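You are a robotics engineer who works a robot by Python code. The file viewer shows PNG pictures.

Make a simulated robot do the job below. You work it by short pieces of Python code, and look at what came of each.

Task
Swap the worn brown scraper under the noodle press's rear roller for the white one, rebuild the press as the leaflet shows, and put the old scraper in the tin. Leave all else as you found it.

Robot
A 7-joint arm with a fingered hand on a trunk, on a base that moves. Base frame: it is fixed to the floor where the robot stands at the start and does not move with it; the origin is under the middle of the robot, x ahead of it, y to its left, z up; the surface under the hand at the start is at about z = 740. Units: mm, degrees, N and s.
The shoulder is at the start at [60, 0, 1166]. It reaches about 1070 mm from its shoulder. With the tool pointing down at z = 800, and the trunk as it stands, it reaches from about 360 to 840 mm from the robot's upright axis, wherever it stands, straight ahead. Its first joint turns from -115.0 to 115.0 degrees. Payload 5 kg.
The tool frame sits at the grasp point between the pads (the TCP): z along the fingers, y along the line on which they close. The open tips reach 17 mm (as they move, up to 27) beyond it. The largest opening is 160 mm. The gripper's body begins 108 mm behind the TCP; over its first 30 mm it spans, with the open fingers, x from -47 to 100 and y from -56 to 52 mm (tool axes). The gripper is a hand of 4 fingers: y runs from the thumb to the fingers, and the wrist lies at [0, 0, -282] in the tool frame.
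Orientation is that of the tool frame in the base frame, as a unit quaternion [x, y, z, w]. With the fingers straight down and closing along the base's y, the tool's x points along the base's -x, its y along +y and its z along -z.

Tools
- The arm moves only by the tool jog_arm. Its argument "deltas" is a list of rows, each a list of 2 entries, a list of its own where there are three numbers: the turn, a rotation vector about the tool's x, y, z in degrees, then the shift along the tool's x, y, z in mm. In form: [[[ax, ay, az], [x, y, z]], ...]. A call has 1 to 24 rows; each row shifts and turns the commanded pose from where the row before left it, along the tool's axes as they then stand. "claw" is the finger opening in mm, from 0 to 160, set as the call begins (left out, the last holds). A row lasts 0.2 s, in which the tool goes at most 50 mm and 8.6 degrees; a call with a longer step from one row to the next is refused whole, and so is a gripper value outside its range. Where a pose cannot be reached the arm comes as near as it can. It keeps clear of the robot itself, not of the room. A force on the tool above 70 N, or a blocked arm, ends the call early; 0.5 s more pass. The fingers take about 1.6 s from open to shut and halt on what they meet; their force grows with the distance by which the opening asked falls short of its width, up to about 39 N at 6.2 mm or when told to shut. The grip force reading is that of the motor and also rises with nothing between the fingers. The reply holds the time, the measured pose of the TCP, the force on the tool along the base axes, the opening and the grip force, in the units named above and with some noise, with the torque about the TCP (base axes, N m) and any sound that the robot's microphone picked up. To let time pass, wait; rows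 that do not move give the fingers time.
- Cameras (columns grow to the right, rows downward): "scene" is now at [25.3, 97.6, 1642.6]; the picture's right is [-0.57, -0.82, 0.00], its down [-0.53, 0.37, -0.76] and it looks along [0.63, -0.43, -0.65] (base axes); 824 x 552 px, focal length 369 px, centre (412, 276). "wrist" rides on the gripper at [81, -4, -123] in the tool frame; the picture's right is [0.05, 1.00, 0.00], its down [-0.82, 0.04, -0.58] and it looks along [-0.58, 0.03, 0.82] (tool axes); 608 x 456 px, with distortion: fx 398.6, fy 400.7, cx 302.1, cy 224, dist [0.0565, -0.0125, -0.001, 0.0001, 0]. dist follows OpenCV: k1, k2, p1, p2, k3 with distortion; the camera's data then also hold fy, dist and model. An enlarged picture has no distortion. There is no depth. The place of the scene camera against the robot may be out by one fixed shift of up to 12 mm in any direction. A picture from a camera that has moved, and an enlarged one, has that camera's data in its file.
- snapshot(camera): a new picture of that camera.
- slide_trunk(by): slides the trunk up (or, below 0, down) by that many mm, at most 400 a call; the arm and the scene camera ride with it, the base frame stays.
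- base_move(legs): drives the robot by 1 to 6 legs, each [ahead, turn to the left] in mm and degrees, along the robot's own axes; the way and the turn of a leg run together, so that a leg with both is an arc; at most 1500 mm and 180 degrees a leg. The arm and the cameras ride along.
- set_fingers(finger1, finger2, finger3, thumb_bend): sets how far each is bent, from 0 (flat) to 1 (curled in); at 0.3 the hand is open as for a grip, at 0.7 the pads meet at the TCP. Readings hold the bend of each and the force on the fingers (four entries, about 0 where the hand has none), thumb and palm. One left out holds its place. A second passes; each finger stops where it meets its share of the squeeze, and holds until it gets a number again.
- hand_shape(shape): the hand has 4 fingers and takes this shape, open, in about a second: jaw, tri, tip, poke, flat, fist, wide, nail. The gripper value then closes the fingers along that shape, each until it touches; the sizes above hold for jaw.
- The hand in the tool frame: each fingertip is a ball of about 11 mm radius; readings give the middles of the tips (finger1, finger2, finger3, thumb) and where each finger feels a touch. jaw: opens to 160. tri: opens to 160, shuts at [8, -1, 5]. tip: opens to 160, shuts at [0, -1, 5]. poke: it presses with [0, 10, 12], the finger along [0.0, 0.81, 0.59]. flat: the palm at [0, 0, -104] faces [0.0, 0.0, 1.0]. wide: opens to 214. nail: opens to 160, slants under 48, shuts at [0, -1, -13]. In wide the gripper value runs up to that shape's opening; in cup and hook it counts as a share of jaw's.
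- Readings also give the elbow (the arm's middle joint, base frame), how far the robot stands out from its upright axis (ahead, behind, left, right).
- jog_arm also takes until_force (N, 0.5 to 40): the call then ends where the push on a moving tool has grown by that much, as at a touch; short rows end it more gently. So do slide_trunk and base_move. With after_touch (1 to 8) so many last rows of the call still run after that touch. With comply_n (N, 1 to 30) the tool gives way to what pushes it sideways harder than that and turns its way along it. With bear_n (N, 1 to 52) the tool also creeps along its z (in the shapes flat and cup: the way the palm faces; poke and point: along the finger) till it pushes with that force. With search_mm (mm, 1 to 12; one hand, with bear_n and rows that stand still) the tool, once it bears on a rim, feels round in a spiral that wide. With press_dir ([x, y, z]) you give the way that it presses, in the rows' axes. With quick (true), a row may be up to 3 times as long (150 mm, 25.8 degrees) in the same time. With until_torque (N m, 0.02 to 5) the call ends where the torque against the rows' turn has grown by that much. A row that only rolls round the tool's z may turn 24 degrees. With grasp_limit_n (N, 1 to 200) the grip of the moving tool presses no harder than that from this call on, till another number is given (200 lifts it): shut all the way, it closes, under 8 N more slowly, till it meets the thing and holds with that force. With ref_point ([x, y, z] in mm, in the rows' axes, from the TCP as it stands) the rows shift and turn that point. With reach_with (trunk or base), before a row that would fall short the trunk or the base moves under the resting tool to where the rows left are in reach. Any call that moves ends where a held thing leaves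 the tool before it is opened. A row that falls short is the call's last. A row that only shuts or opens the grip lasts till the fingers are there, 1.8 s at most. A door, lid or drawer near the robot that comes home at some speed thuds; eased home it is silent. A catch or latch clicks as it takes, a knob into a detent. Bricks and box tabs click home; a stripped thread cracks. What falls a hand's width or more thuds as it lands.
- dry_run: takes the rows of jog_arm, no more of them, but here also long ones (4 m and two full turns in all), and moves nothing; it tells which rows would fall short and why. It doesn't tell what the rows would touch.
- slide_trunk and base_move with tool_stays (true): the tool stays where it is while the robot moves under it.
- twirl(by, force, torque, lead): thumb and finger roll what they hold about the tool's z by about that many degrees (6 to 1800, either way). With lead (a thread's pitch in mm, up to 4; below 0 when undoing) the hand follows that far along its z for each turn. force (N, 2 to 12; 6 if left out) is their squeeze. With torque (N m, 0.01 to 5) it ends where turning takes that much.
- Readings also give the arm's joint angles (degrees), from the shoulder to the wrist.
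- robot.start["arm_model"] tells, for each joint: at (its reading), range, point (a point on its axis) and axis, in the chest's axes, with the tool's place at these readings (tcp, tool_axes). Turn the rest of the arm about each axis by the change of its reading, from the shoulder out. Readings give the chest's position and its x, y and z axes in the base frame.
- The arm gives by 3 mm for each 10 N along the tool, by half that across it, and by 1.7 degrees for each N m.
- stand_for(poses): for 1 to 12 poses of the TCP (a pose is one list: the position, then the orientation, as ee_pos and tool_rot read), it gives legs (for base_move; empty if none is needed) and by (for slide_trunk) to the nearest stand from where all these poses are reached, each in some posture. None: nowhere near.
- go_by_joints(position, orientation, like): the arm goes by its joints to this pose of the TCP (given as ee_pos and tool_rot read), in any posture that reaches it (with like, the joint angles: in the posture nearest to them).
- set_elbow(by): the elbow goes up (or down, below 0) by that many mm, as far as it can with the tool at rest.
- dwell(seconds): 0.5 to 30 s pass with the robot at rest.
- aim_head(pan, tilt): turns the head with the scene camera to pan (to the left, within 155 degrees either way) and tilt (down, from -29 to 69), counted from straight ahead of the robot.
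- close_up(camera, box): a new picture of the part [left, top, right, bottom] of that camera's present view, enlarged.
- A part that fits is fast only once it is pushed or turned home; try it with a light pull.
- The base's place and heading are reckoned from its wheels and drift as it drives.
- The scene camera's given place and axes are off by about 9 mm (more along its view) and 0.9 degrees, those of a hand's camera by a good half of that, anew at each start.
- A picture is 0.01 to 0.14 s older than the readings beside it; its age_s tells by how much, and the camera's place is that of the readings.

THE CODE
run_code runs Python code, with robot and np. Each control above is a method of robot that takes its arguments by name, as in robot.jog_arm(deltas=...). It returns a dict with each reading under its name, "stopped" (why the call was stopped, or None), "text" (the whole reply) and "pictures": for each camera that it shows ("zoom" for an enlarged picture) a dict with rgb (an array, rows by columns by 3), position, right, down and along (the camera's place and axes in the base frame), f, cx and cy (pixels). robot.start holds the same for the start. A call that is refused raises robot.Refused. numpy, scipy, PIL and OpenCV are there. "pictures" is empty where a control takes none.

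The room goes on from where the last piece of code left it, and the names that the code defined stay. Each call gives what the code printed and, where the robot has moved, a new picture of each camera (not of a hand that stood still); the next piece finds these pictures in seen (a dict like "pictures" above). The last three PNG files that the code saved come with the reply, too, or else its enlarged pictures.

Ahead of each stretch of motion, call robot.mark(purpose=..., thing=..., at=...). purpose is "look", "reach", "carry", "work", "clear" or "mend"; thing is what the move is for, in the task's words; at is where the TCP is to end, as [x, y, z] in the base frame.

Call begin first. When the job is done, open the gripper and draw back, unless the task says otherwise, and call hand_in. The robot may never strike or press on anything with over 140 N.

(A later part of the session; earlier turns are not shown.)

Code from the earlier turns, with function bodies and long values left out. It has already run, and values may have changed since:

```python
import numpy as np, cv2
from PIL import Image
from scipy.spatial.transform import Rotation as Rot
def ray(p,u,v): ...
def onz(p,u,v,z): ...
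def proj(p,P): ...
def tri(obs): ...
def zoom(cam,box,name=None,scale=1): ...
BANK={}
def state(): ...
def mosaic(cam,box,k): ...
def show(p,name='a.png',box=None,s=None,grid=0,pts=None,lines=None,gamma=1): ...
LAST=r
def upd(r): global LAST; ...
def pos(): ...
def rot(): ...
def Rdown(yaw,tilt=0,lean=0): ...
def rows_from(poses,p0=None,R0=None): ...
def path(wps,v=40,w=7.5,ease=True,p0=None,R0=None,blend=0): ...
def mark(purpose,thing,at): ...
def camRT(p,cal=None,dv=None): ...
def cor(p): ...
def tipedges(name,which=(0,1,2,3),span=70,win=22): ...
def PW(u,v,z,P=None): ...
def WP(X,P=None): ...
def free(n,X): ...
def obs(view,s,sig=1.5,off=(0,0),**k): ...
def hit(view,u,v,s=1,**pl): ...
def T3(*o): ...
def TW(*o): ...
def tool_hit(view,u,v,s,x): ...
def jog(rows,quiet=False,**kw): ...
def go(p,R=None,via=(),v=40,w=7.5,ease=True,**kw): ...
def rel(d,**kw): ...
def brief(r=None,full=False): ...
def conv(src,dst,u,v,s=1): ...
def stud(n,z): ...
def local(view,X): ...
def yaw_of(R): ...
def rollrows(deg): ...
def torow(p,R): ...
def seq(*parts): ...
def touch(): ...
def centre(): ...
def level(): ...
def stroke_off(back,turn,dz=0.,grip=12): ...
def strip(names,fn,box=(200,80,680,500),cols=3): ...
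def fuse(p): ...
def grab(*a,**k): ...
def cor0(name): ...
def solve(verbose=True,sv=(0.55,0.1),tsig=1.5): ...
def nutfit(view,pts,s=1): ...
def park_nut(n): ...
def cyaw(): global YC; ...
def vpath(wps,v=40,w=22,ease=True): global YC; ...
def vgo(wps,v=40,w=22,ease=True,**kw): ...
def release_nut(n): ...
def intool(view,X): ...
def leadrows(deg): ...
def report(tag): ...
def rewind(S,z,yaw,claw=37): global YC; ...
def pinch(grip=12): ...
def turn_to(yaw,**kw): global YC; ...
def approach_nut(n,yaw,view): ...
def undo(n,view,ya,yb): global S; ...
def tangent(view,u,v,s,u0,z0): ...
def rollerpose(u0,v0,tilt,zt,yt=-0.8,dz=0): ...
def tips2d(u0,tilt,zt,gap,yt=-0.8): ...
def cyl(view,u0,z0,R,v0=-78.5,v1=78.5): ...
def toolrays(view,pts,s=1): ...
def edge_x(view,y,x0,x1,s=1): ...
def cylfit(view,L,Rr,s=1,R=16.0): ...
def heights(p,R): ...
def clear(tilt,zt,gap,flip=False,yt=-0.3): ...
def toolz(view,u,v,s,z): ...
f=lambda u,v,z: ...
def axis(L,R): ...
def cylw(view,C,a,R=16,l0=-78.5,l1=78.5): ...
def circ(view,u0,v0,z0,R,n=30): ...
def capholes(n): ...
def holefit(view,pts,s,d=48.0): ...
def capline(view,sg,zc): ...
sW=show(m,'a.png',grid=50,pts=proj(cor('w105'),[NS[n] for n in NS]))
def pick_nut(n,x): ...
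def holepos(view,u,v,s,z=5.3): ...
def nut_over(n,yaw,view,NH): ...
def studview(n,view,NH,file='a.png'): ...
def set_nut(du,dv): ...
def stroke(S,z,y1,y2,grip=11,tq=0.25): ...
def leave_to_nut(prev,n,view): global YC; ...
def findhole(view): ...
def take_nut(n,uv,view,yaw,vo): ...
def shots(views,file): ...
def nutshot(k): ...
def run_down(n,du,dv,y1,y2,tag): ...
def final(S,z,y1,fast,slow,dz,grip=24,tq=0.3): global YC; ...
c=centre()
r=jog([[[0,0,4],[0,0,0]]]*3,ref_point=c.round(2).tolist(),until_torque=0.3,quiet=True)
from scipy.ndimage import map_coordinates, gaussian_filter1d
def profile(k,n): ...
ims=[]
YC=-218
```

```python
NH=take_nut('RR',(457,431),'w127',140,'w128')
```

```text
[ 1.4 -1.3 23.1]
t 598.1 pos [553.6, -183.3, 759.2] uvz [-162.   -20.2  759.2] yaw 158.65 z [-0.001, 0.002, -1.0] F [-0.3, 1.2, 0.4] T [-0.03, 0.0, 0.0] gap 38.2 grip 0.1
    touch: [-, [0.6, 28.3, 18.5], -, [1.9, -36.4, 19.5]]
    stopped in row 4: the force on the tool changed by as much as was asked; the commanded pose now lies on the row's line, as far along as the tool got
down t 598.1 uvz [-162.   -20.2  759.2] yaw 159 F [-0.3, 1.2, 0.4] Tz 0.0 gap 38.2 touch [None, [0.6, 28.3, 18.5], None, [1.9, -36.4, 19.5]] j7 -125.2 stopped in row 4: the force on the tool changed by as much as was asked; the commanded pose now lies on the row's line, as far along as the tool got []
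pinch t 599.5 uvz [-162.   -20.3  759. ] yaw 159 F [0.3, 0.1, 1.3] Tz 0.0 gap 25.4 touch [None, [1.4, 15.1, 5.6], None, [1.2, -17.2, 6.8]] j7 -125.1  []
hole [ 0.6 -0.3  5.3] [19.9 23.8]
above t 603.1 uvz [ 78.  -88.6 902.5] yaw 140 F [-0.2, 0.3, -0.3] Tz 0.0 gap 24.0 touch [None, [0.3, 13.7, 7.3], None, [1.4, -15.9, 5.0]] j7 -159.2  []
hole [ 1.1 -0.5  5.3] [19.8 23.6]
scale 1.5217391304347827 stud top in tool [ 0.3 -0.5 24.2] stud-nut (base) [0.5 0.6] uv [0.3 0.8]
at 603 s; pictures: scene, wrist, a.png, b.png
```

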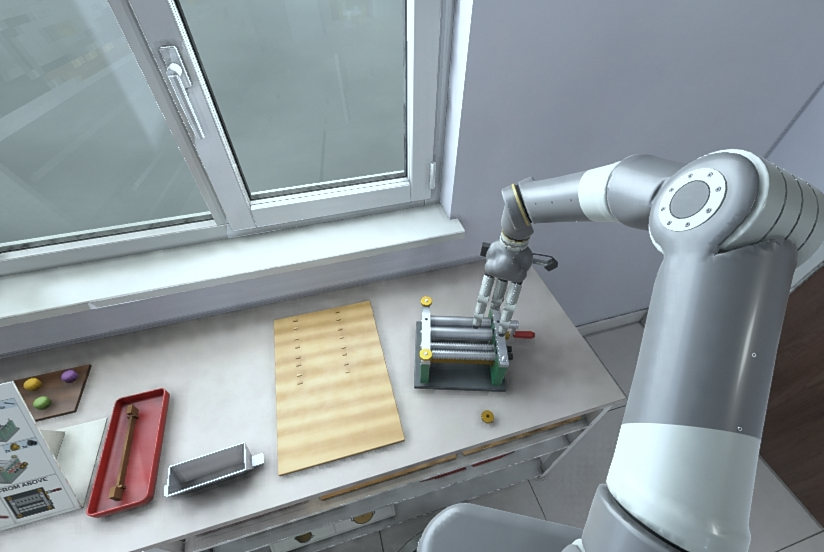

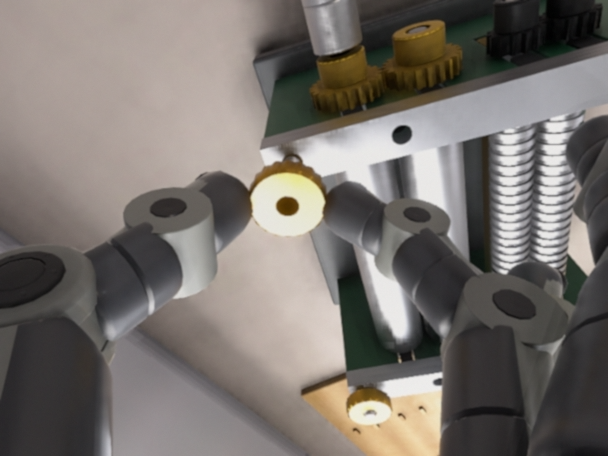

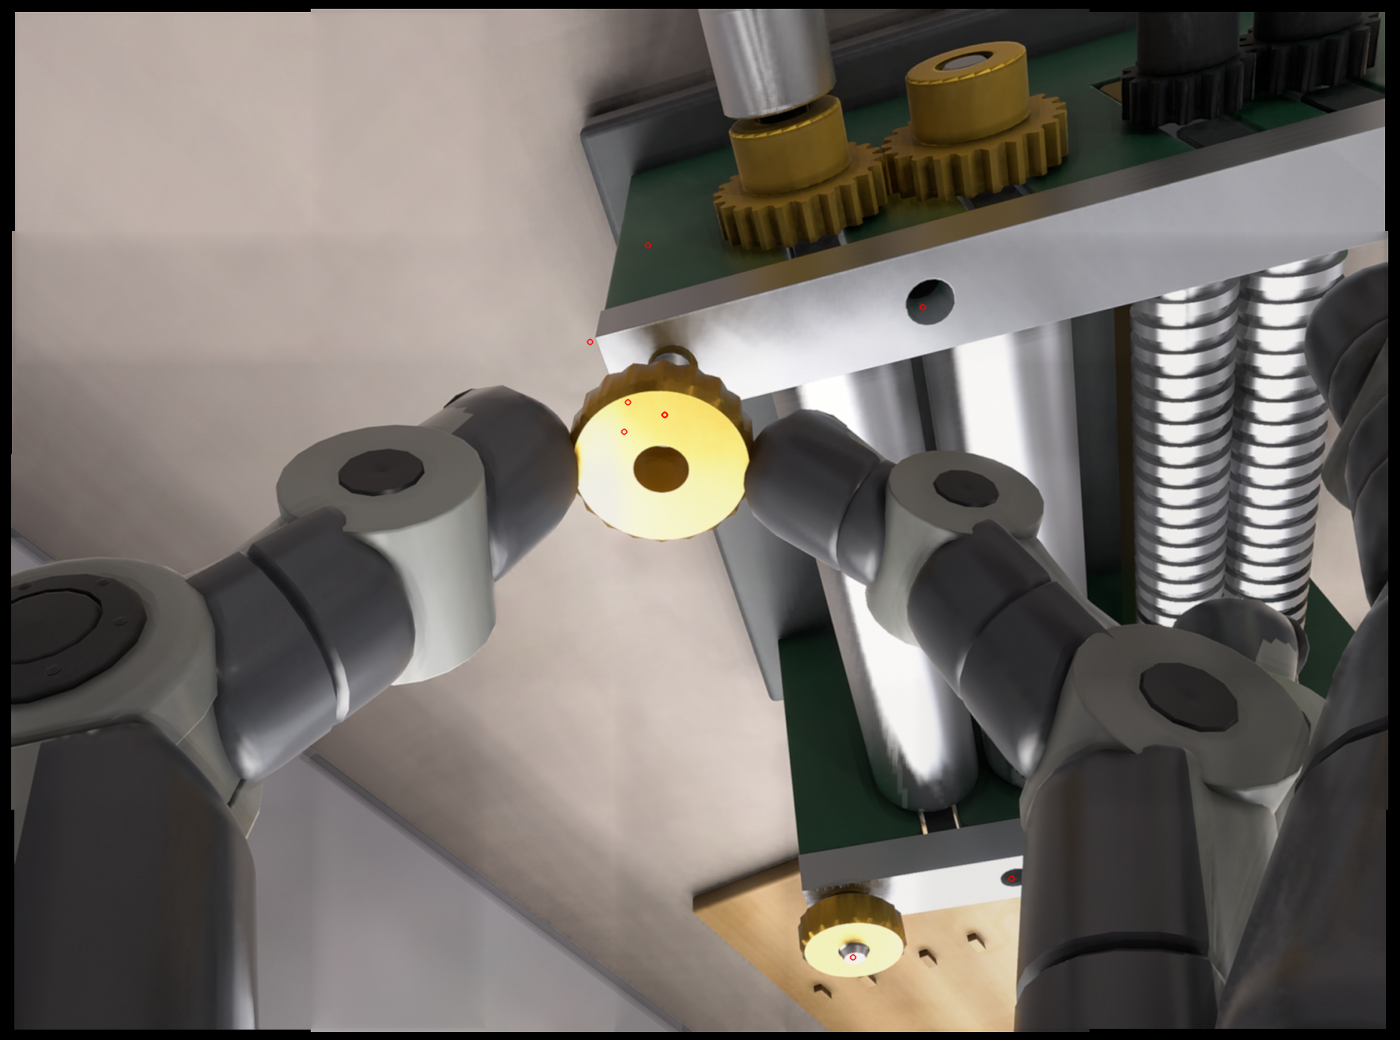

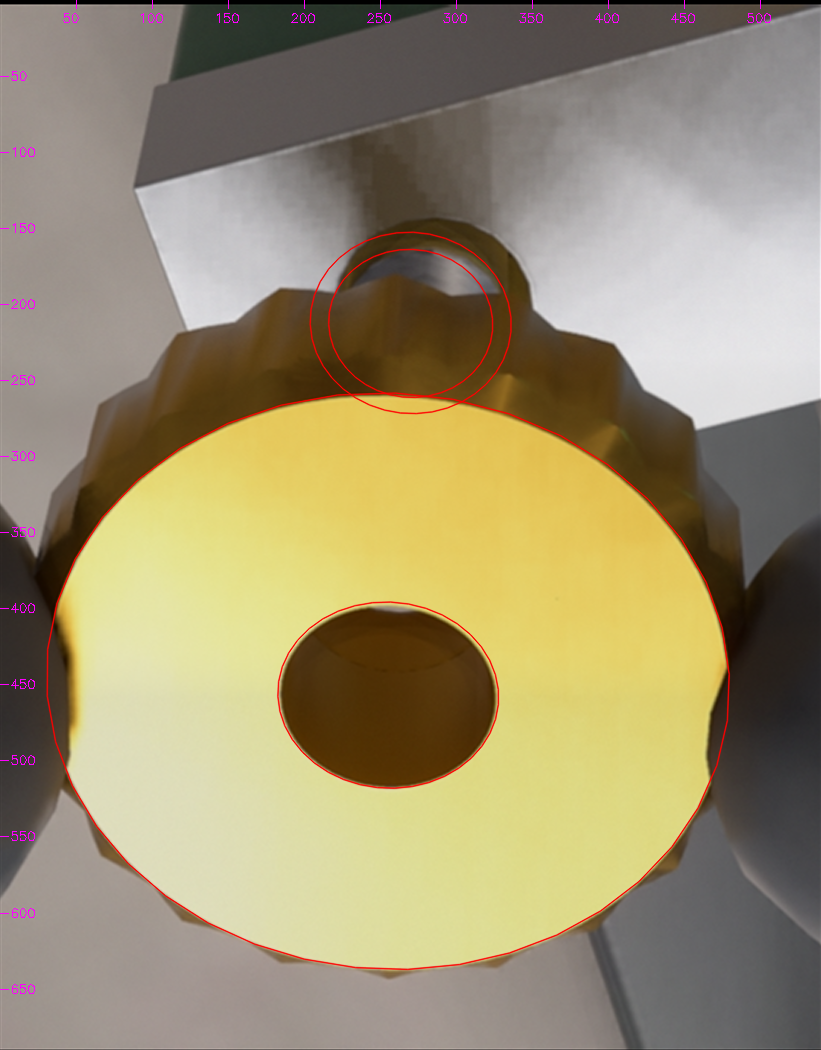

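```python
print(WP(pos()), YC, NH)
```

```text
[ 77.98 -88.61 902.5 ] 140.0 [ 1.12 -0.49  5.3 ]
at 603 s; pictures: none, as the robot has not moved
```

```python
S=run_down('RR',-0.7,0.8,140,-225,'w129'); print(S)
```

```text
t 605.2 pos [754.1, -332.6, 886.3] uvz [ 78.6 -88.  886.3] yaw 140.16 z [-0.001, 0.002, -1.0] F [0.0, 0.6, -0.5] T [0.02, 0.01, 0.03] gap 25.5 grip 5.7
    touch: [-, [2.5, 14.4, 6.8], -, [1.3, -15.3, 5.0]]
    stopped in row 7: the force on the tool changed by as much as was asked; the commanded pose now lies on the row's line, as far along as the tool got
set t 605.2 uvz [ 78.6 -88.  886.3] yaw 140 F [0.0, 0.6, -0.5] Tz 0.03 gap 25.5 touch [None, [2.5, 14.4, 6.8], None, [1.3, -15.3, 5.0]] j7 -157.9 stopped in row 7: the force on the tool changed by as much as was asked; the commanded pose now lies on the row's line, as far along as the tool got []
turn1 t 609.1 uvz [ 77.3 -89.1 886.3] yaw 135 F [-0.9, -0.3, -0.3] Tz 0.06 gap 23.6 touch [None, [-0.1, 12.8, 5.6], None, [-1.0, -14.6, 5.0]] j7 149.4  []
turn t 618.5 uvz [ 79.3 -89.4 882.4] yaw 135 F [-0.8, 0.1, -1.0] Tz 0.0 gap 23.1 touch [None, [0.8, 14.7, 6.4], None, [-0.9, -14.7, 4.2]] j7 150.0  []
turn t 627.6 uvz [ 77.7 -89.7 883.9] yaw 135 F [-1.7, 1.0, -0.4] Tz 0.02 gap 24.4 touch [None, [0.9, 14.7, 5.6], None, [-0.9, -14.1, 5.1]] j7 149.5  []
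[ 753.31 -334.11  443.15]
at 628 s; pictures: scene, wrist, a.png
```

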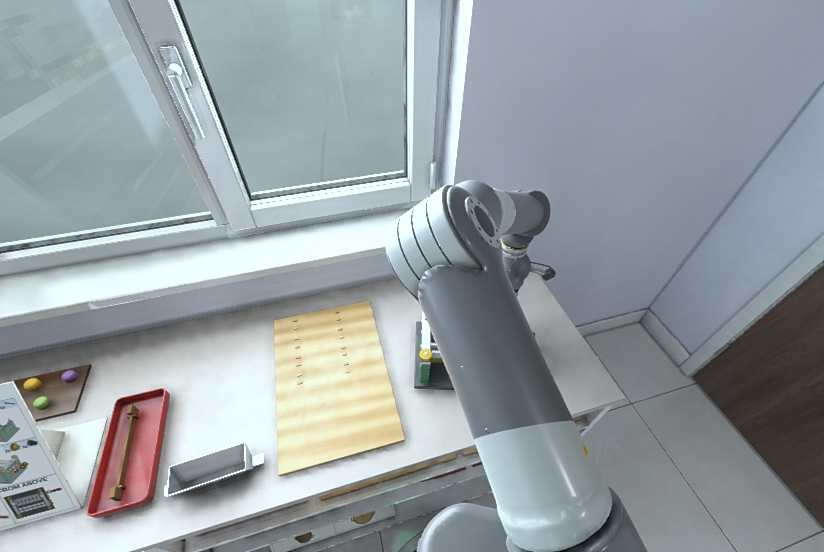

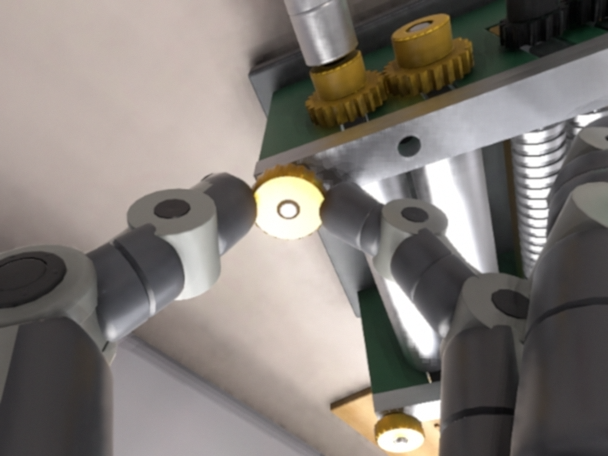

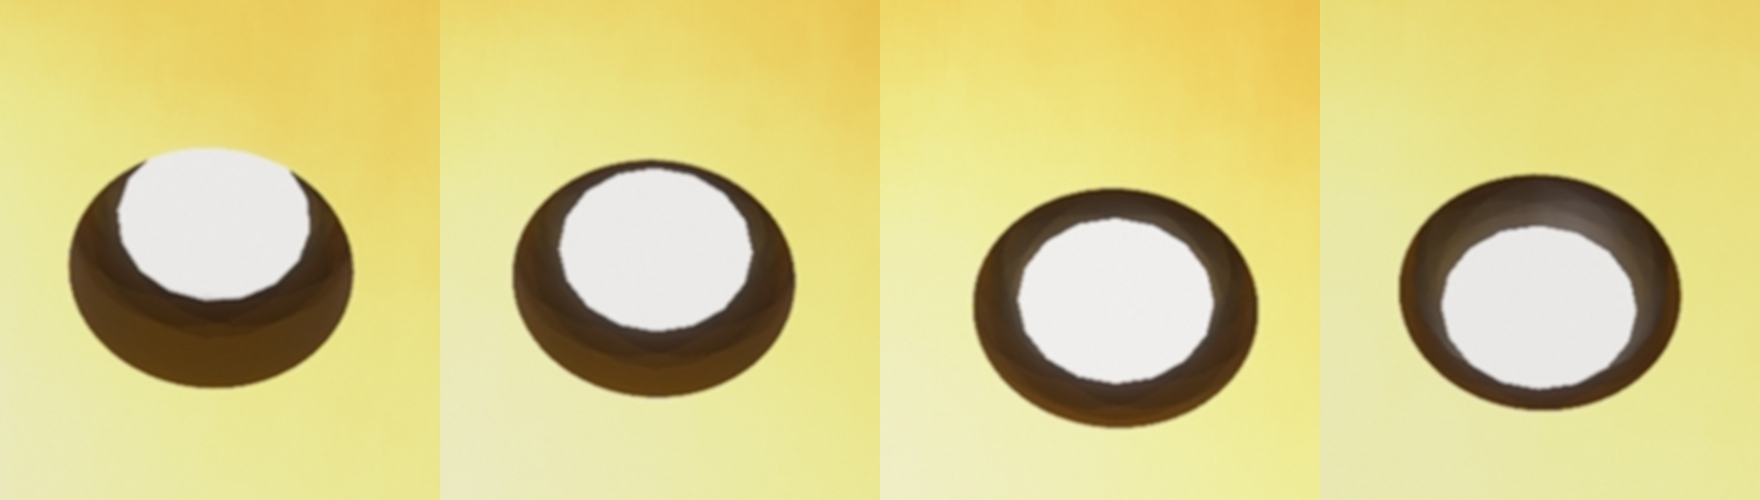

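```python
r=stroke(S,883.2,140,-225); V_=[nutshot('w129e')]
print(r['wrist_torque'])
if not r['stopped']:
    r=final(S,881,-60,0,175,0); V_.append(nutshot('w129f'))
shots(V_,'a.png')
```

```text
turn t 637.2 uvz [ 77.9 -89.9 880.7] yaw 135 F [-1.1, -0.9, 1.4] Tz 0.01 gap 23.0 touch [None, [1.2, 13.7, 6.6], None, [-1.4, -13.3, 4.5]] j7 150.2  []
[-0.01, 0.04, 0.01]
t 645.7 pos [752.4, -335.5, 881.7] uvz [ 78.  -91.3 881.7] yaw 154.42 z [-0.001, -0.003, -1.0] F [-0.5, -1.8, 0.3] T [-0.01, -0.02, 0.23] gap 24.8 grip 24.4
    touch: [-, [-0.6, 14.0, 5.4], -, [2.3, -15.9, 4.2]]
    stopped in row 21: the torque grew by the amount asked; the commanded pose is now the measured one
final t 645.7 uvz [ 78.  -91.3 881.7] yaw 154 F [-0.5, -1.8, 0.3] Tz 0.23 gap 24.8 touch [None, [-0.6, 14.0, 5.4], None, [2.3, -15.9, 4.2]] j7 134.1 stopped in row 21: the torque grew by the amount asked; the commanded pose is now the measured one []
turned 146 [-0.01, -0.02, 0.23] 24.4 24
at 646 s; pictures: scene, wrist, a.png
```

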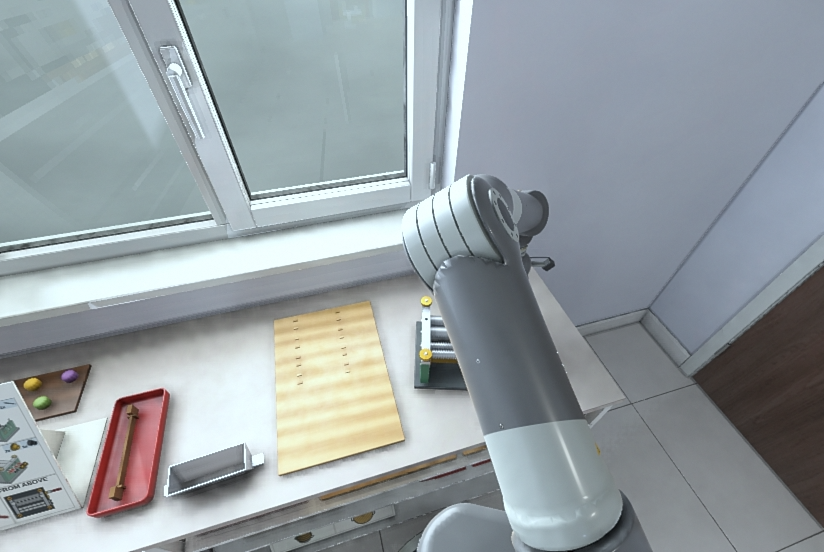

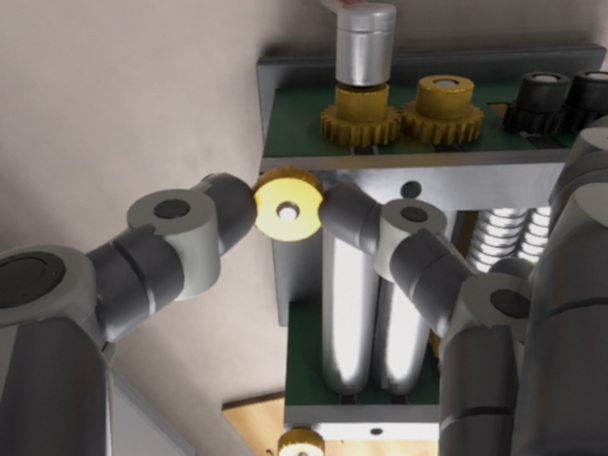

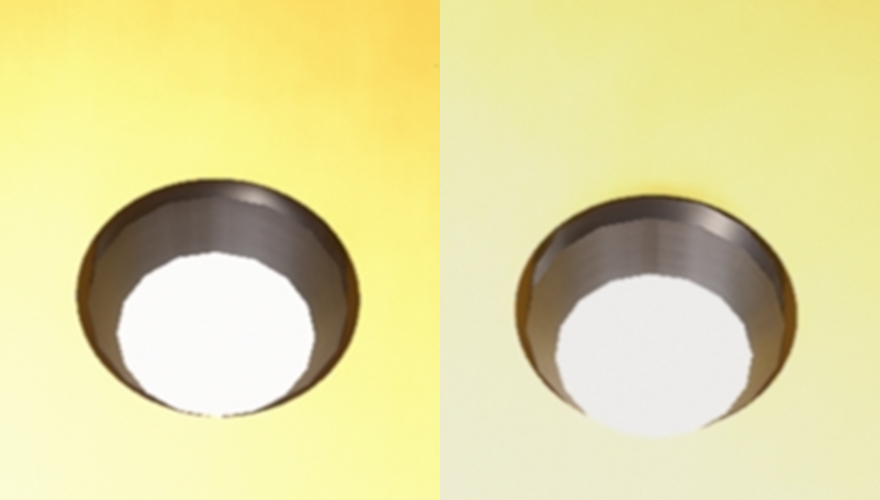

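```python
YC=-206; print(cyaw())
leave_to_nut('RR','FR','w130')
```

```text
-205.5761557846231
over nut t 651.9 uvz [-167.6  -60.8  778.1] yaw 159 F [0.1, 0.3, 0.6] Tz 0.01 gap 41.3 touch None j7 -134.2  []
at 652 s; pictures: scene, wrist, a.png
```

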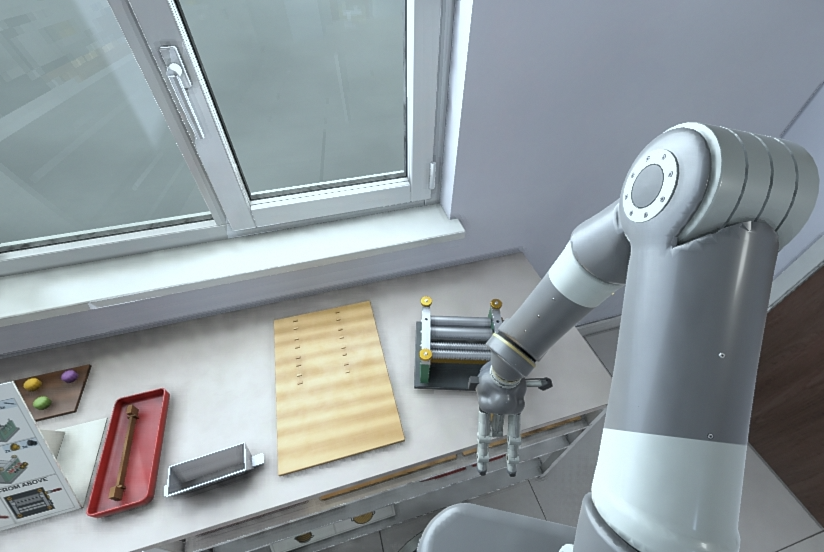

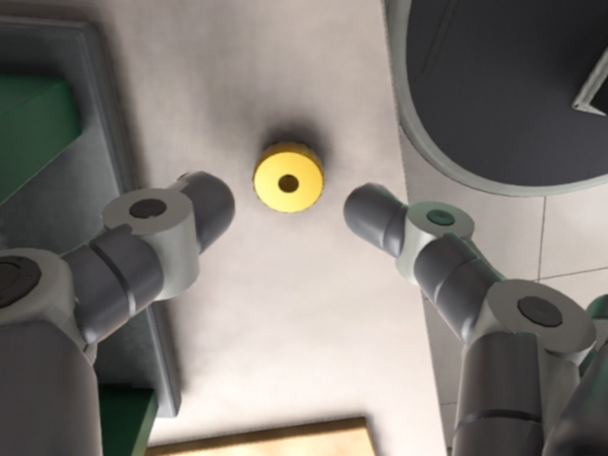

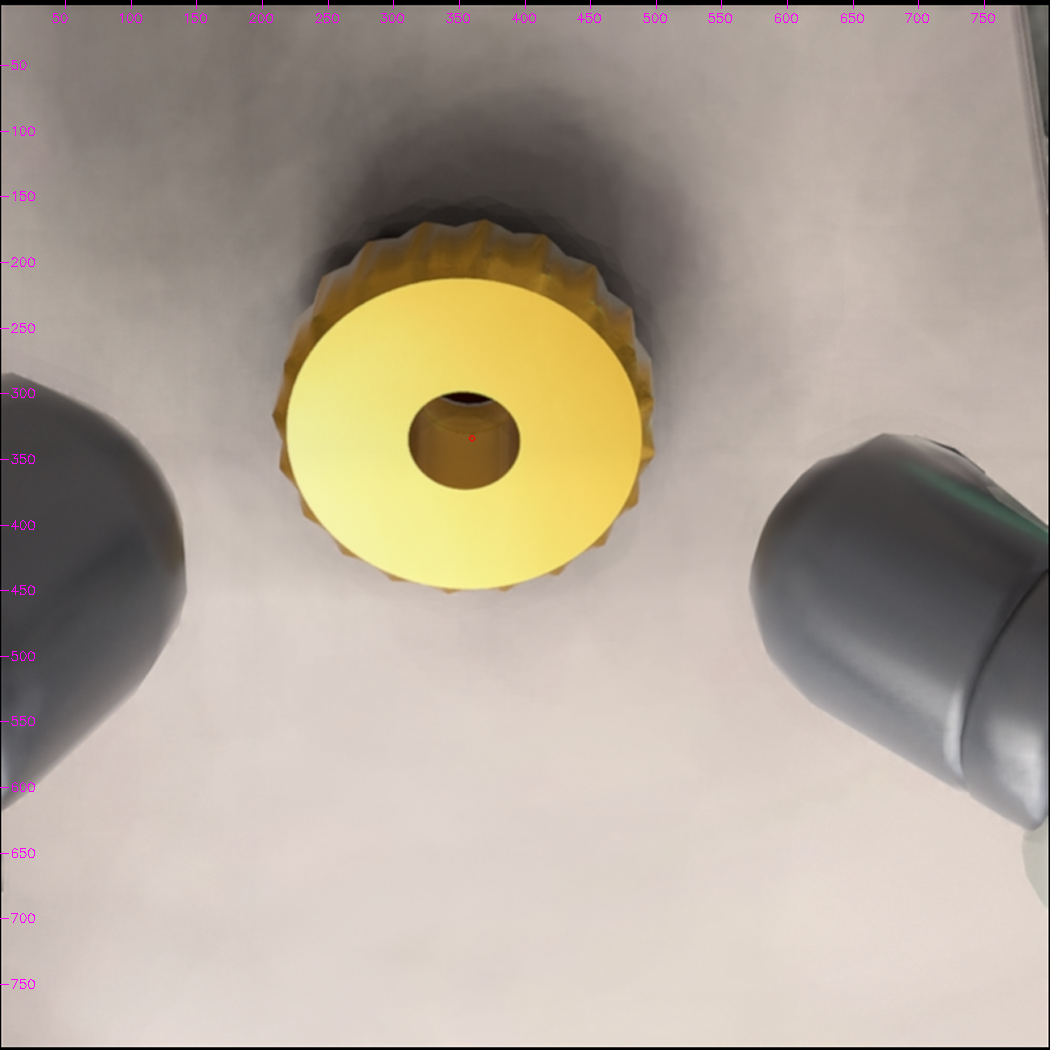

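```python
print(sW, toolz('w130',464,440,sW,BANK['w130']['ee'][2]-753.8))
```

```text
1.3125 [ 0.25 -0.73 23.83]
at 652 s; pictures: none, as the robot has not moved
```

```python
NH=take_nut('FR',(464,440),'w130',140,'w131'); print(NH)
```

```text
[ 0.2 -0.7 23.8]
t 654.0 pos [535.6, -219.4, 759.5] uvz [-165.9  -60.3  759.5] yaw 158.65 z [0.004, 0.001, -1.0] F [0.8, -0.9, 1.4] T [0.0, -0.06, -0.04] gap 38.9 grip 0.0
    touch: [-, -, -, [2.7, -35.9, 19.0]]
    stopped in row 4: the force on the tool changed by as much as was asked; the commanded pose now lies on the row's line, as far along as the tool got
down t 654.0 uvz [-165.9  -60.3  759.5] yaw 159 F [0.8, -0.9, 1.4] Tz -0.04 gap 38.9 touch [None, None, None, [2.7, -35.9, 19.0]] j7 -130.6 stopped in row 4: the force on the tool changed by as much as was asked; the commanded pose now lies on the row's line, as far along as the tool got []
pinch t 654.9 uvz [-164.8  -59.6  758.4] yaw 159 F [-0.4, 0.3, 2.2] Tz 0.01 gap 21.2 touch [None, [1.7, 18.3, 13.4], None, [-0.1, -14.9, 7.7]] j7 -130.9  []
None
at 655 s; pictures: scene, wrist
```

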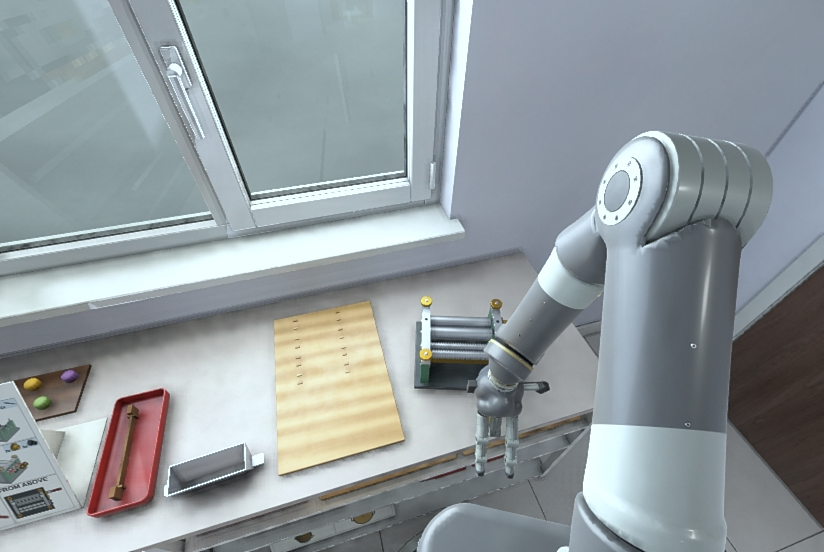

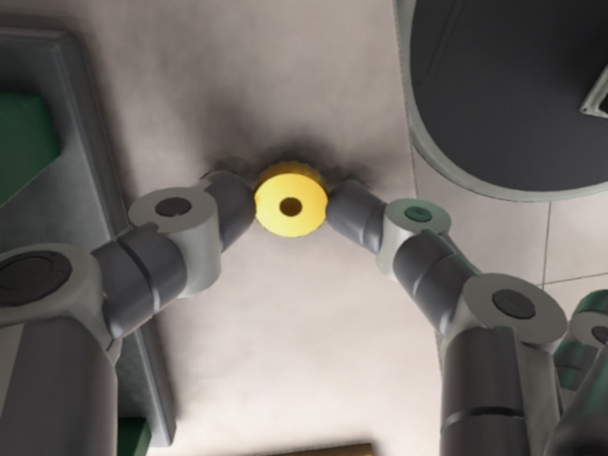

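```python
m=grab('w131h','wrist',[245,160,335,245],6); NH,ax=findhole('w131h'); print('hole',NH.round(1),ax.round(1)); 
m0=BANK['w128h'] if 'w128h' in BANK else None
print([k for k in BANK if k.startswith('w12') or k.startswith('w13')])
show(m,'a.png')
print(LAST['finger_gap'],LAST['finger_force'])
```

```text
hole [0.9 0.8 5.3] [19.8 23.6]
['w12', 'w13', 'w120', 'w121', 'w122h', 'w122', 'w122z', 'w123a', 'w123b', 'w123c', 'w123d', 'w124', 'w125', 'w126', 'w127', 'w128h', 'w128', 'w128z', 'w129a', 'w129b', 'w129c', 'w129d', 'w129e', 'w129f', 'w130', 'w131h']
21.2 8.7
at 655 s; pictures: a.png
```

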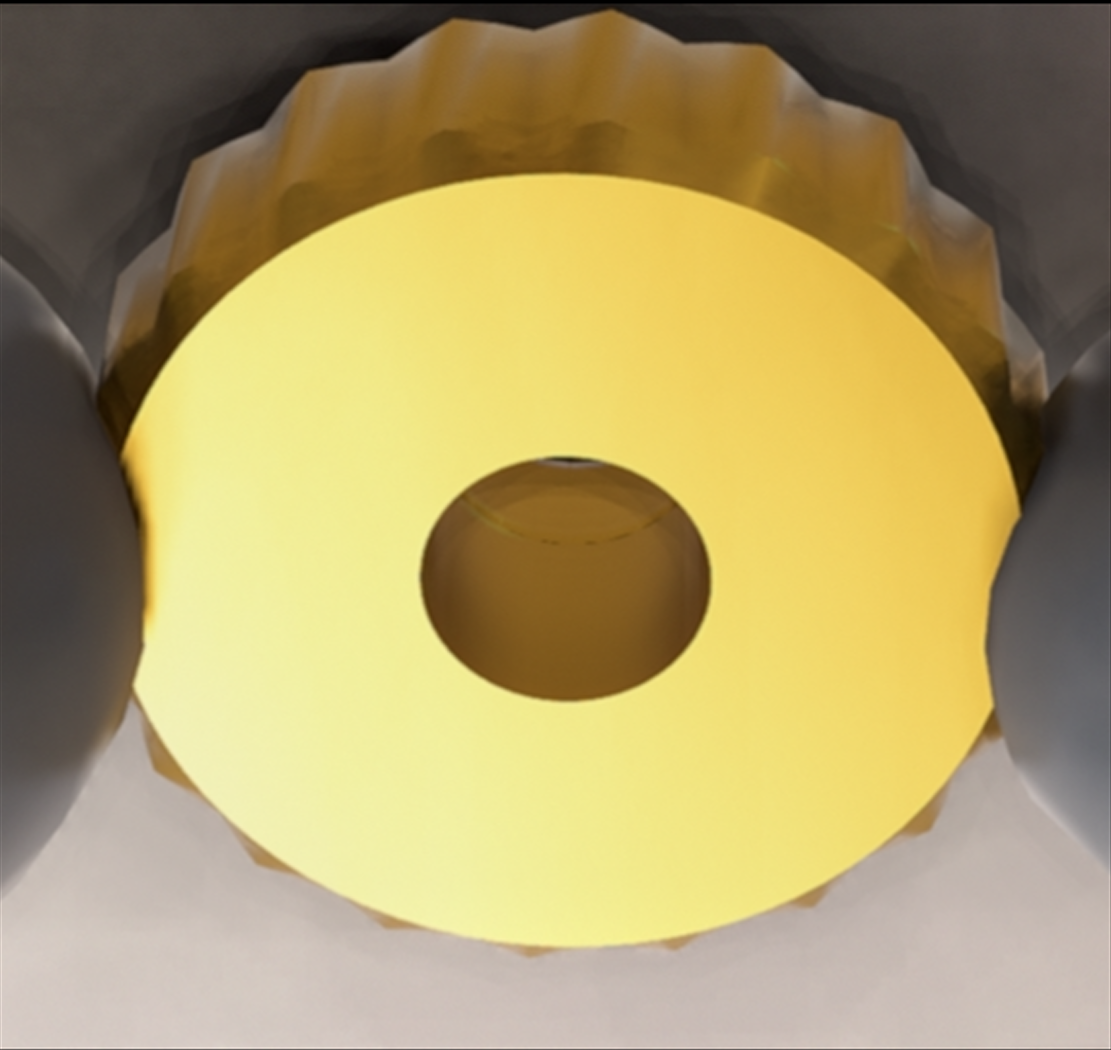

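```python
rel([0,0,8],v=8,ease=False,quiet=True); report('lift')
nut_over('FR',140,'w131',NH)
grab('w131h','wrist',[245,160,335,245],6); NH,ax=findhole('w131h'); print('hole',NH.round(1),ax.round(1))
studview('FR','w131z',NH,'b.png')
```

```text
lift t 655.6 uvz [-165.2  -61.3  766.5] yaw 159 F [0.4, -0.2, -0.5] Tz 0.03 gap 22.9 touch [None, [1.3, 13.1, 5.9], None, [-0.6, -14.3, 3.5]] j7 -132.0  []
above t 657.7 uvz [-76.2 -88.7 903.7] yaw 140 F [0.3, -0.4, -0.2] Tz -0.01 gap 22.3 touch [None, [0.4, 13.5, 6.3], None, [-0.7, -14.0, 4.3]] j7 -150.4  []
hole [0.4 0.5 5.3] [19.9 23.7]
scale 1.5217391304347827 stud top in tool [ 1.5  0.7 25. ] stud-nut (base) [-0.9 -0.7] uv [-0.6 -1. ]
at 658 s; pictures: scene, wrist, a.png, b.png
```

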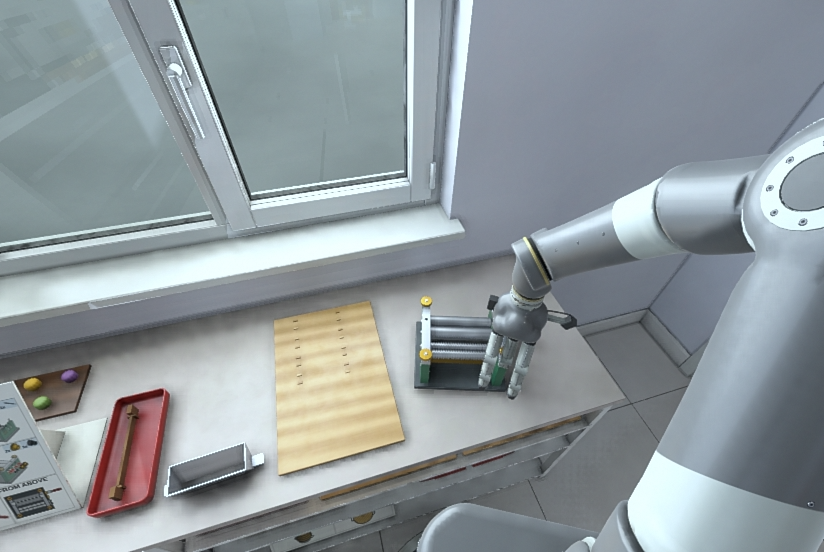

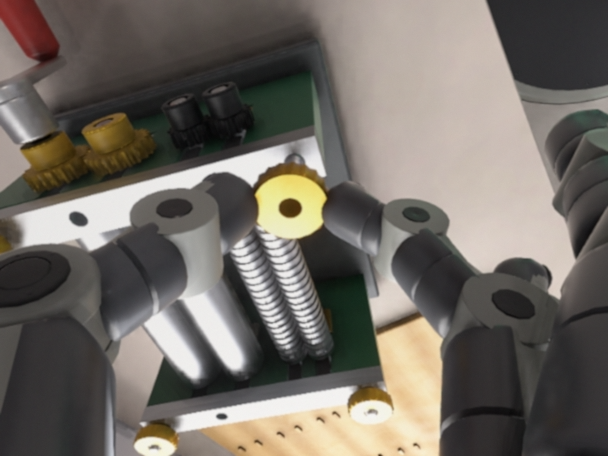

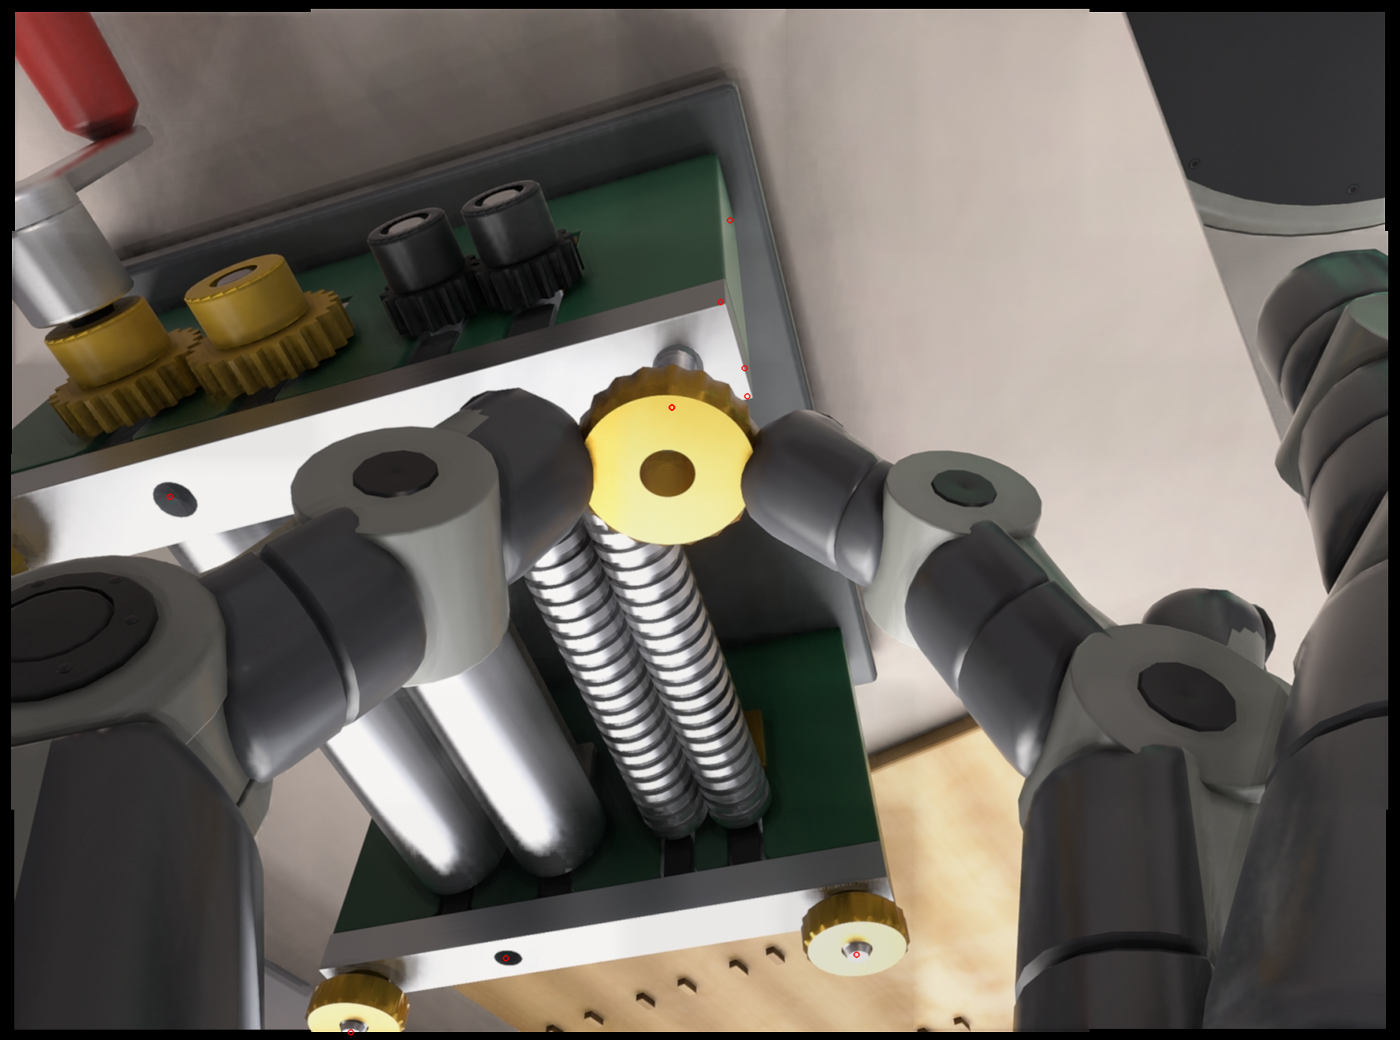

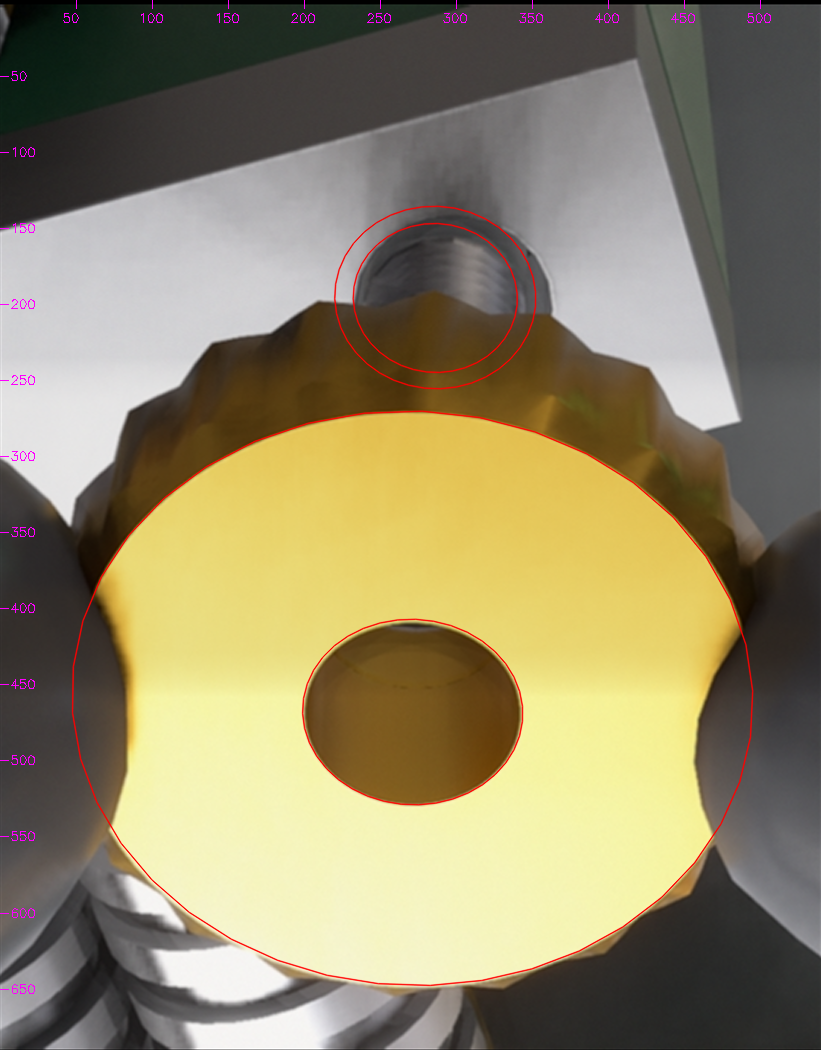

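```python
S=run_down('FR',-1.2,-0.5,140,-205,'w132'); print(S)
```

```text
t 659.8 pos [607.2, -277.9, 885.7] uvz [-78.2 -89.4 885.7] yaw 140.31 z [-0.003, 0.001, -1.0] F [0.3, 1.0, -0.1] T [0.01, 0.0, 0.01] gap 22.2 grip 10.3
    touch: [-, [0.2, 14.3, 6.1], -, [-0.6, -13.9, 4.4]]
    stopped in row 7: the force on the tool changed by as much as was asked; the commanded pose now lies on the row's line, as far along as the tool got
set t 659.8 uvz [-78.2 -89.4 885.7] yaw 140 F [0.3, 1.0, -0.1] Tz 0.01 gap 22.2 touch [None, [0.2, 14.3, 6.1], None, [-0.6, -13.9, 4.4]] j7 -148.0 stopped in row 7: the force on the tool changed by as much as was asked; the commanded pose now lies on the row's line, as far along as the tool got []
turn1 t 663.4 uvz [-78.6 -89.2 885.5] yaw 155 F [1.5, 3.9, 0.3] Tz 0.05 gap 22.2 touch [None, [-0.1, 13.6, 5.5], None, [-0.2, -13.6, 3.8]] j7 127.1  []
turn t 672.4 uvz [-77.2 -90.1 882.6] yaw 155 F [1.3, -1.4, 0.3] Tz 0.02 gap 23.7 touch [None, [-0.5, 13.5, 6.3], None, [1.5, -13.8, 3.7]] j7 127.1  []
turn t 681.0 uvz [-78.8 -89.9 883.7] yaw 155 F [1.2, 2.2, 0.6] Tz 0.05 gap 24.5 touch [None, [0.6, 13.6, 6.0], None, [-0.6, -15.7, 5.1]] j7 127.2  []
[ 606.77 -278.23  442.85]
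at 681 s; pictures: scene, wrist, a.png
```

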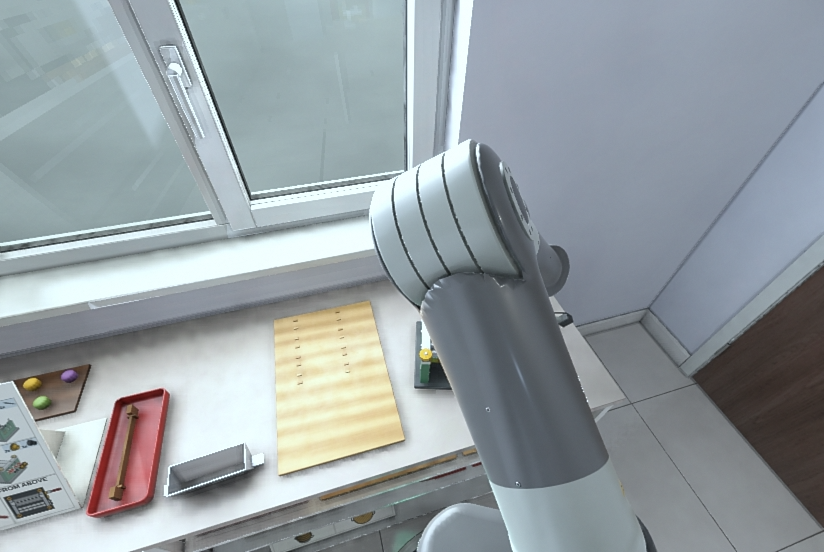

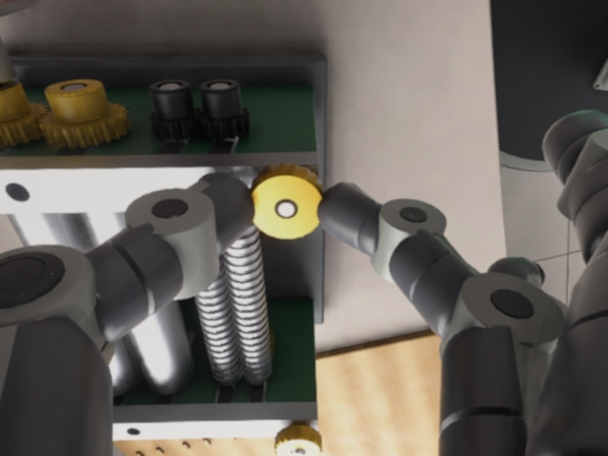

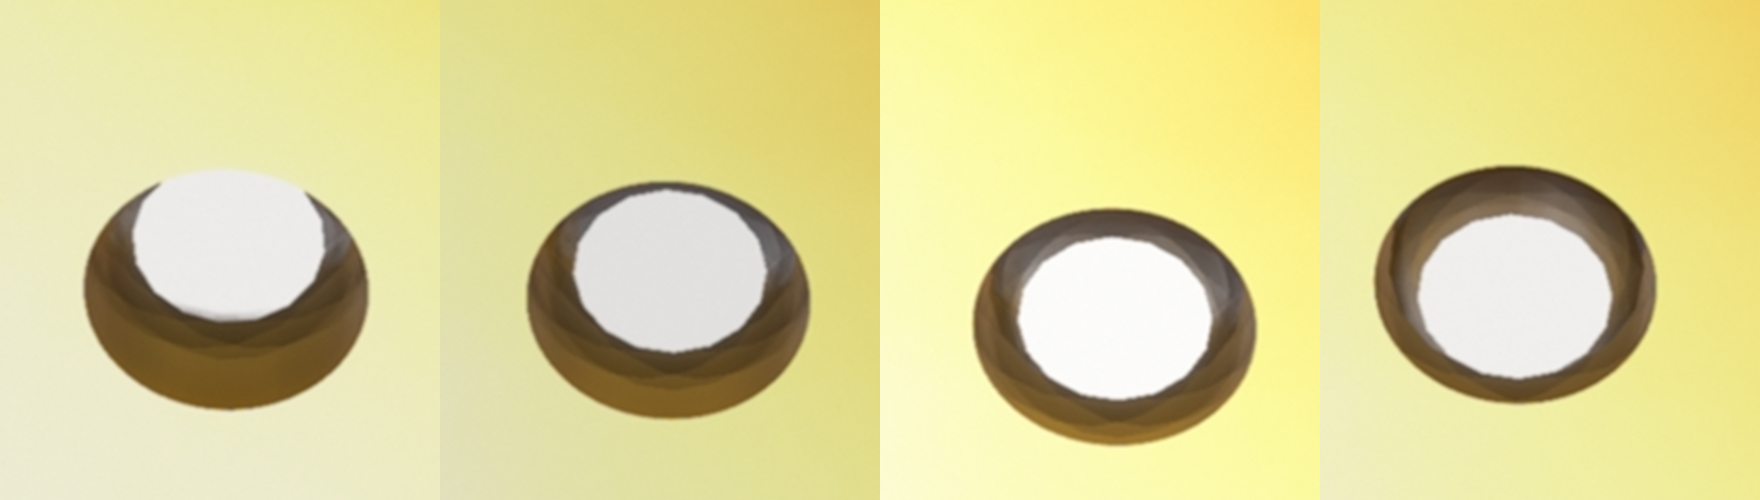

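```python
r=stroke(S,883.6,140,-205); V_=[nutshot('w132e')]
print(r['wrist_torque'])
if not r['stopped']:
    r=final(S,881,118,96,180,0); V_.append(nutshot('w132f'))
shots(V_,'a.png')
```

```text
turn t 690.0 uvz [-78.3 -90.7 881.5] yaw 155 F [1.0, 0.1, -0.5] Tz 0.01 gap 25.0 touch [None, [-1.1, 12.1, 5.8], None, [1.0, -14.9, 4.8]] j7 126.4  []
[-0.02, -0.04, 0.01]
t 701.5 pos [606.6, -278.1, 880.4] uvz [-78.6 -89.8 880.4] yaw -90.57 z [0.004, -0.008, -1.0] F [0.6, -0.3, -0.8] T [-0.06, -0.02, 0.22] gap 24.1 grip 24.0
    touch: [-, [-1.2, 13.1, 5.9], -, [0.9, -13.9, 4.1]]
    stopped in row 21: the torque grew by the amount asked; the commanded pose is now the measured one
final t 701.5 uvz [-78.6 -89.8 880.4] yaw -91 F [0.6, -0.3, -0.8] Tz 0.22 gap 24.1 touch [None, [-1.2, 13.1, 5.9], None, [0.9, -13.9, 4.1]] j7 39.7 stopped in row 21: the torque grew by the amount asked; the commanded pose is now the measured one []
turned 209 [-0.06, -0.02, 0.22] 24.0 29
at 702 s; pictures: scene, wrist, a.png
```

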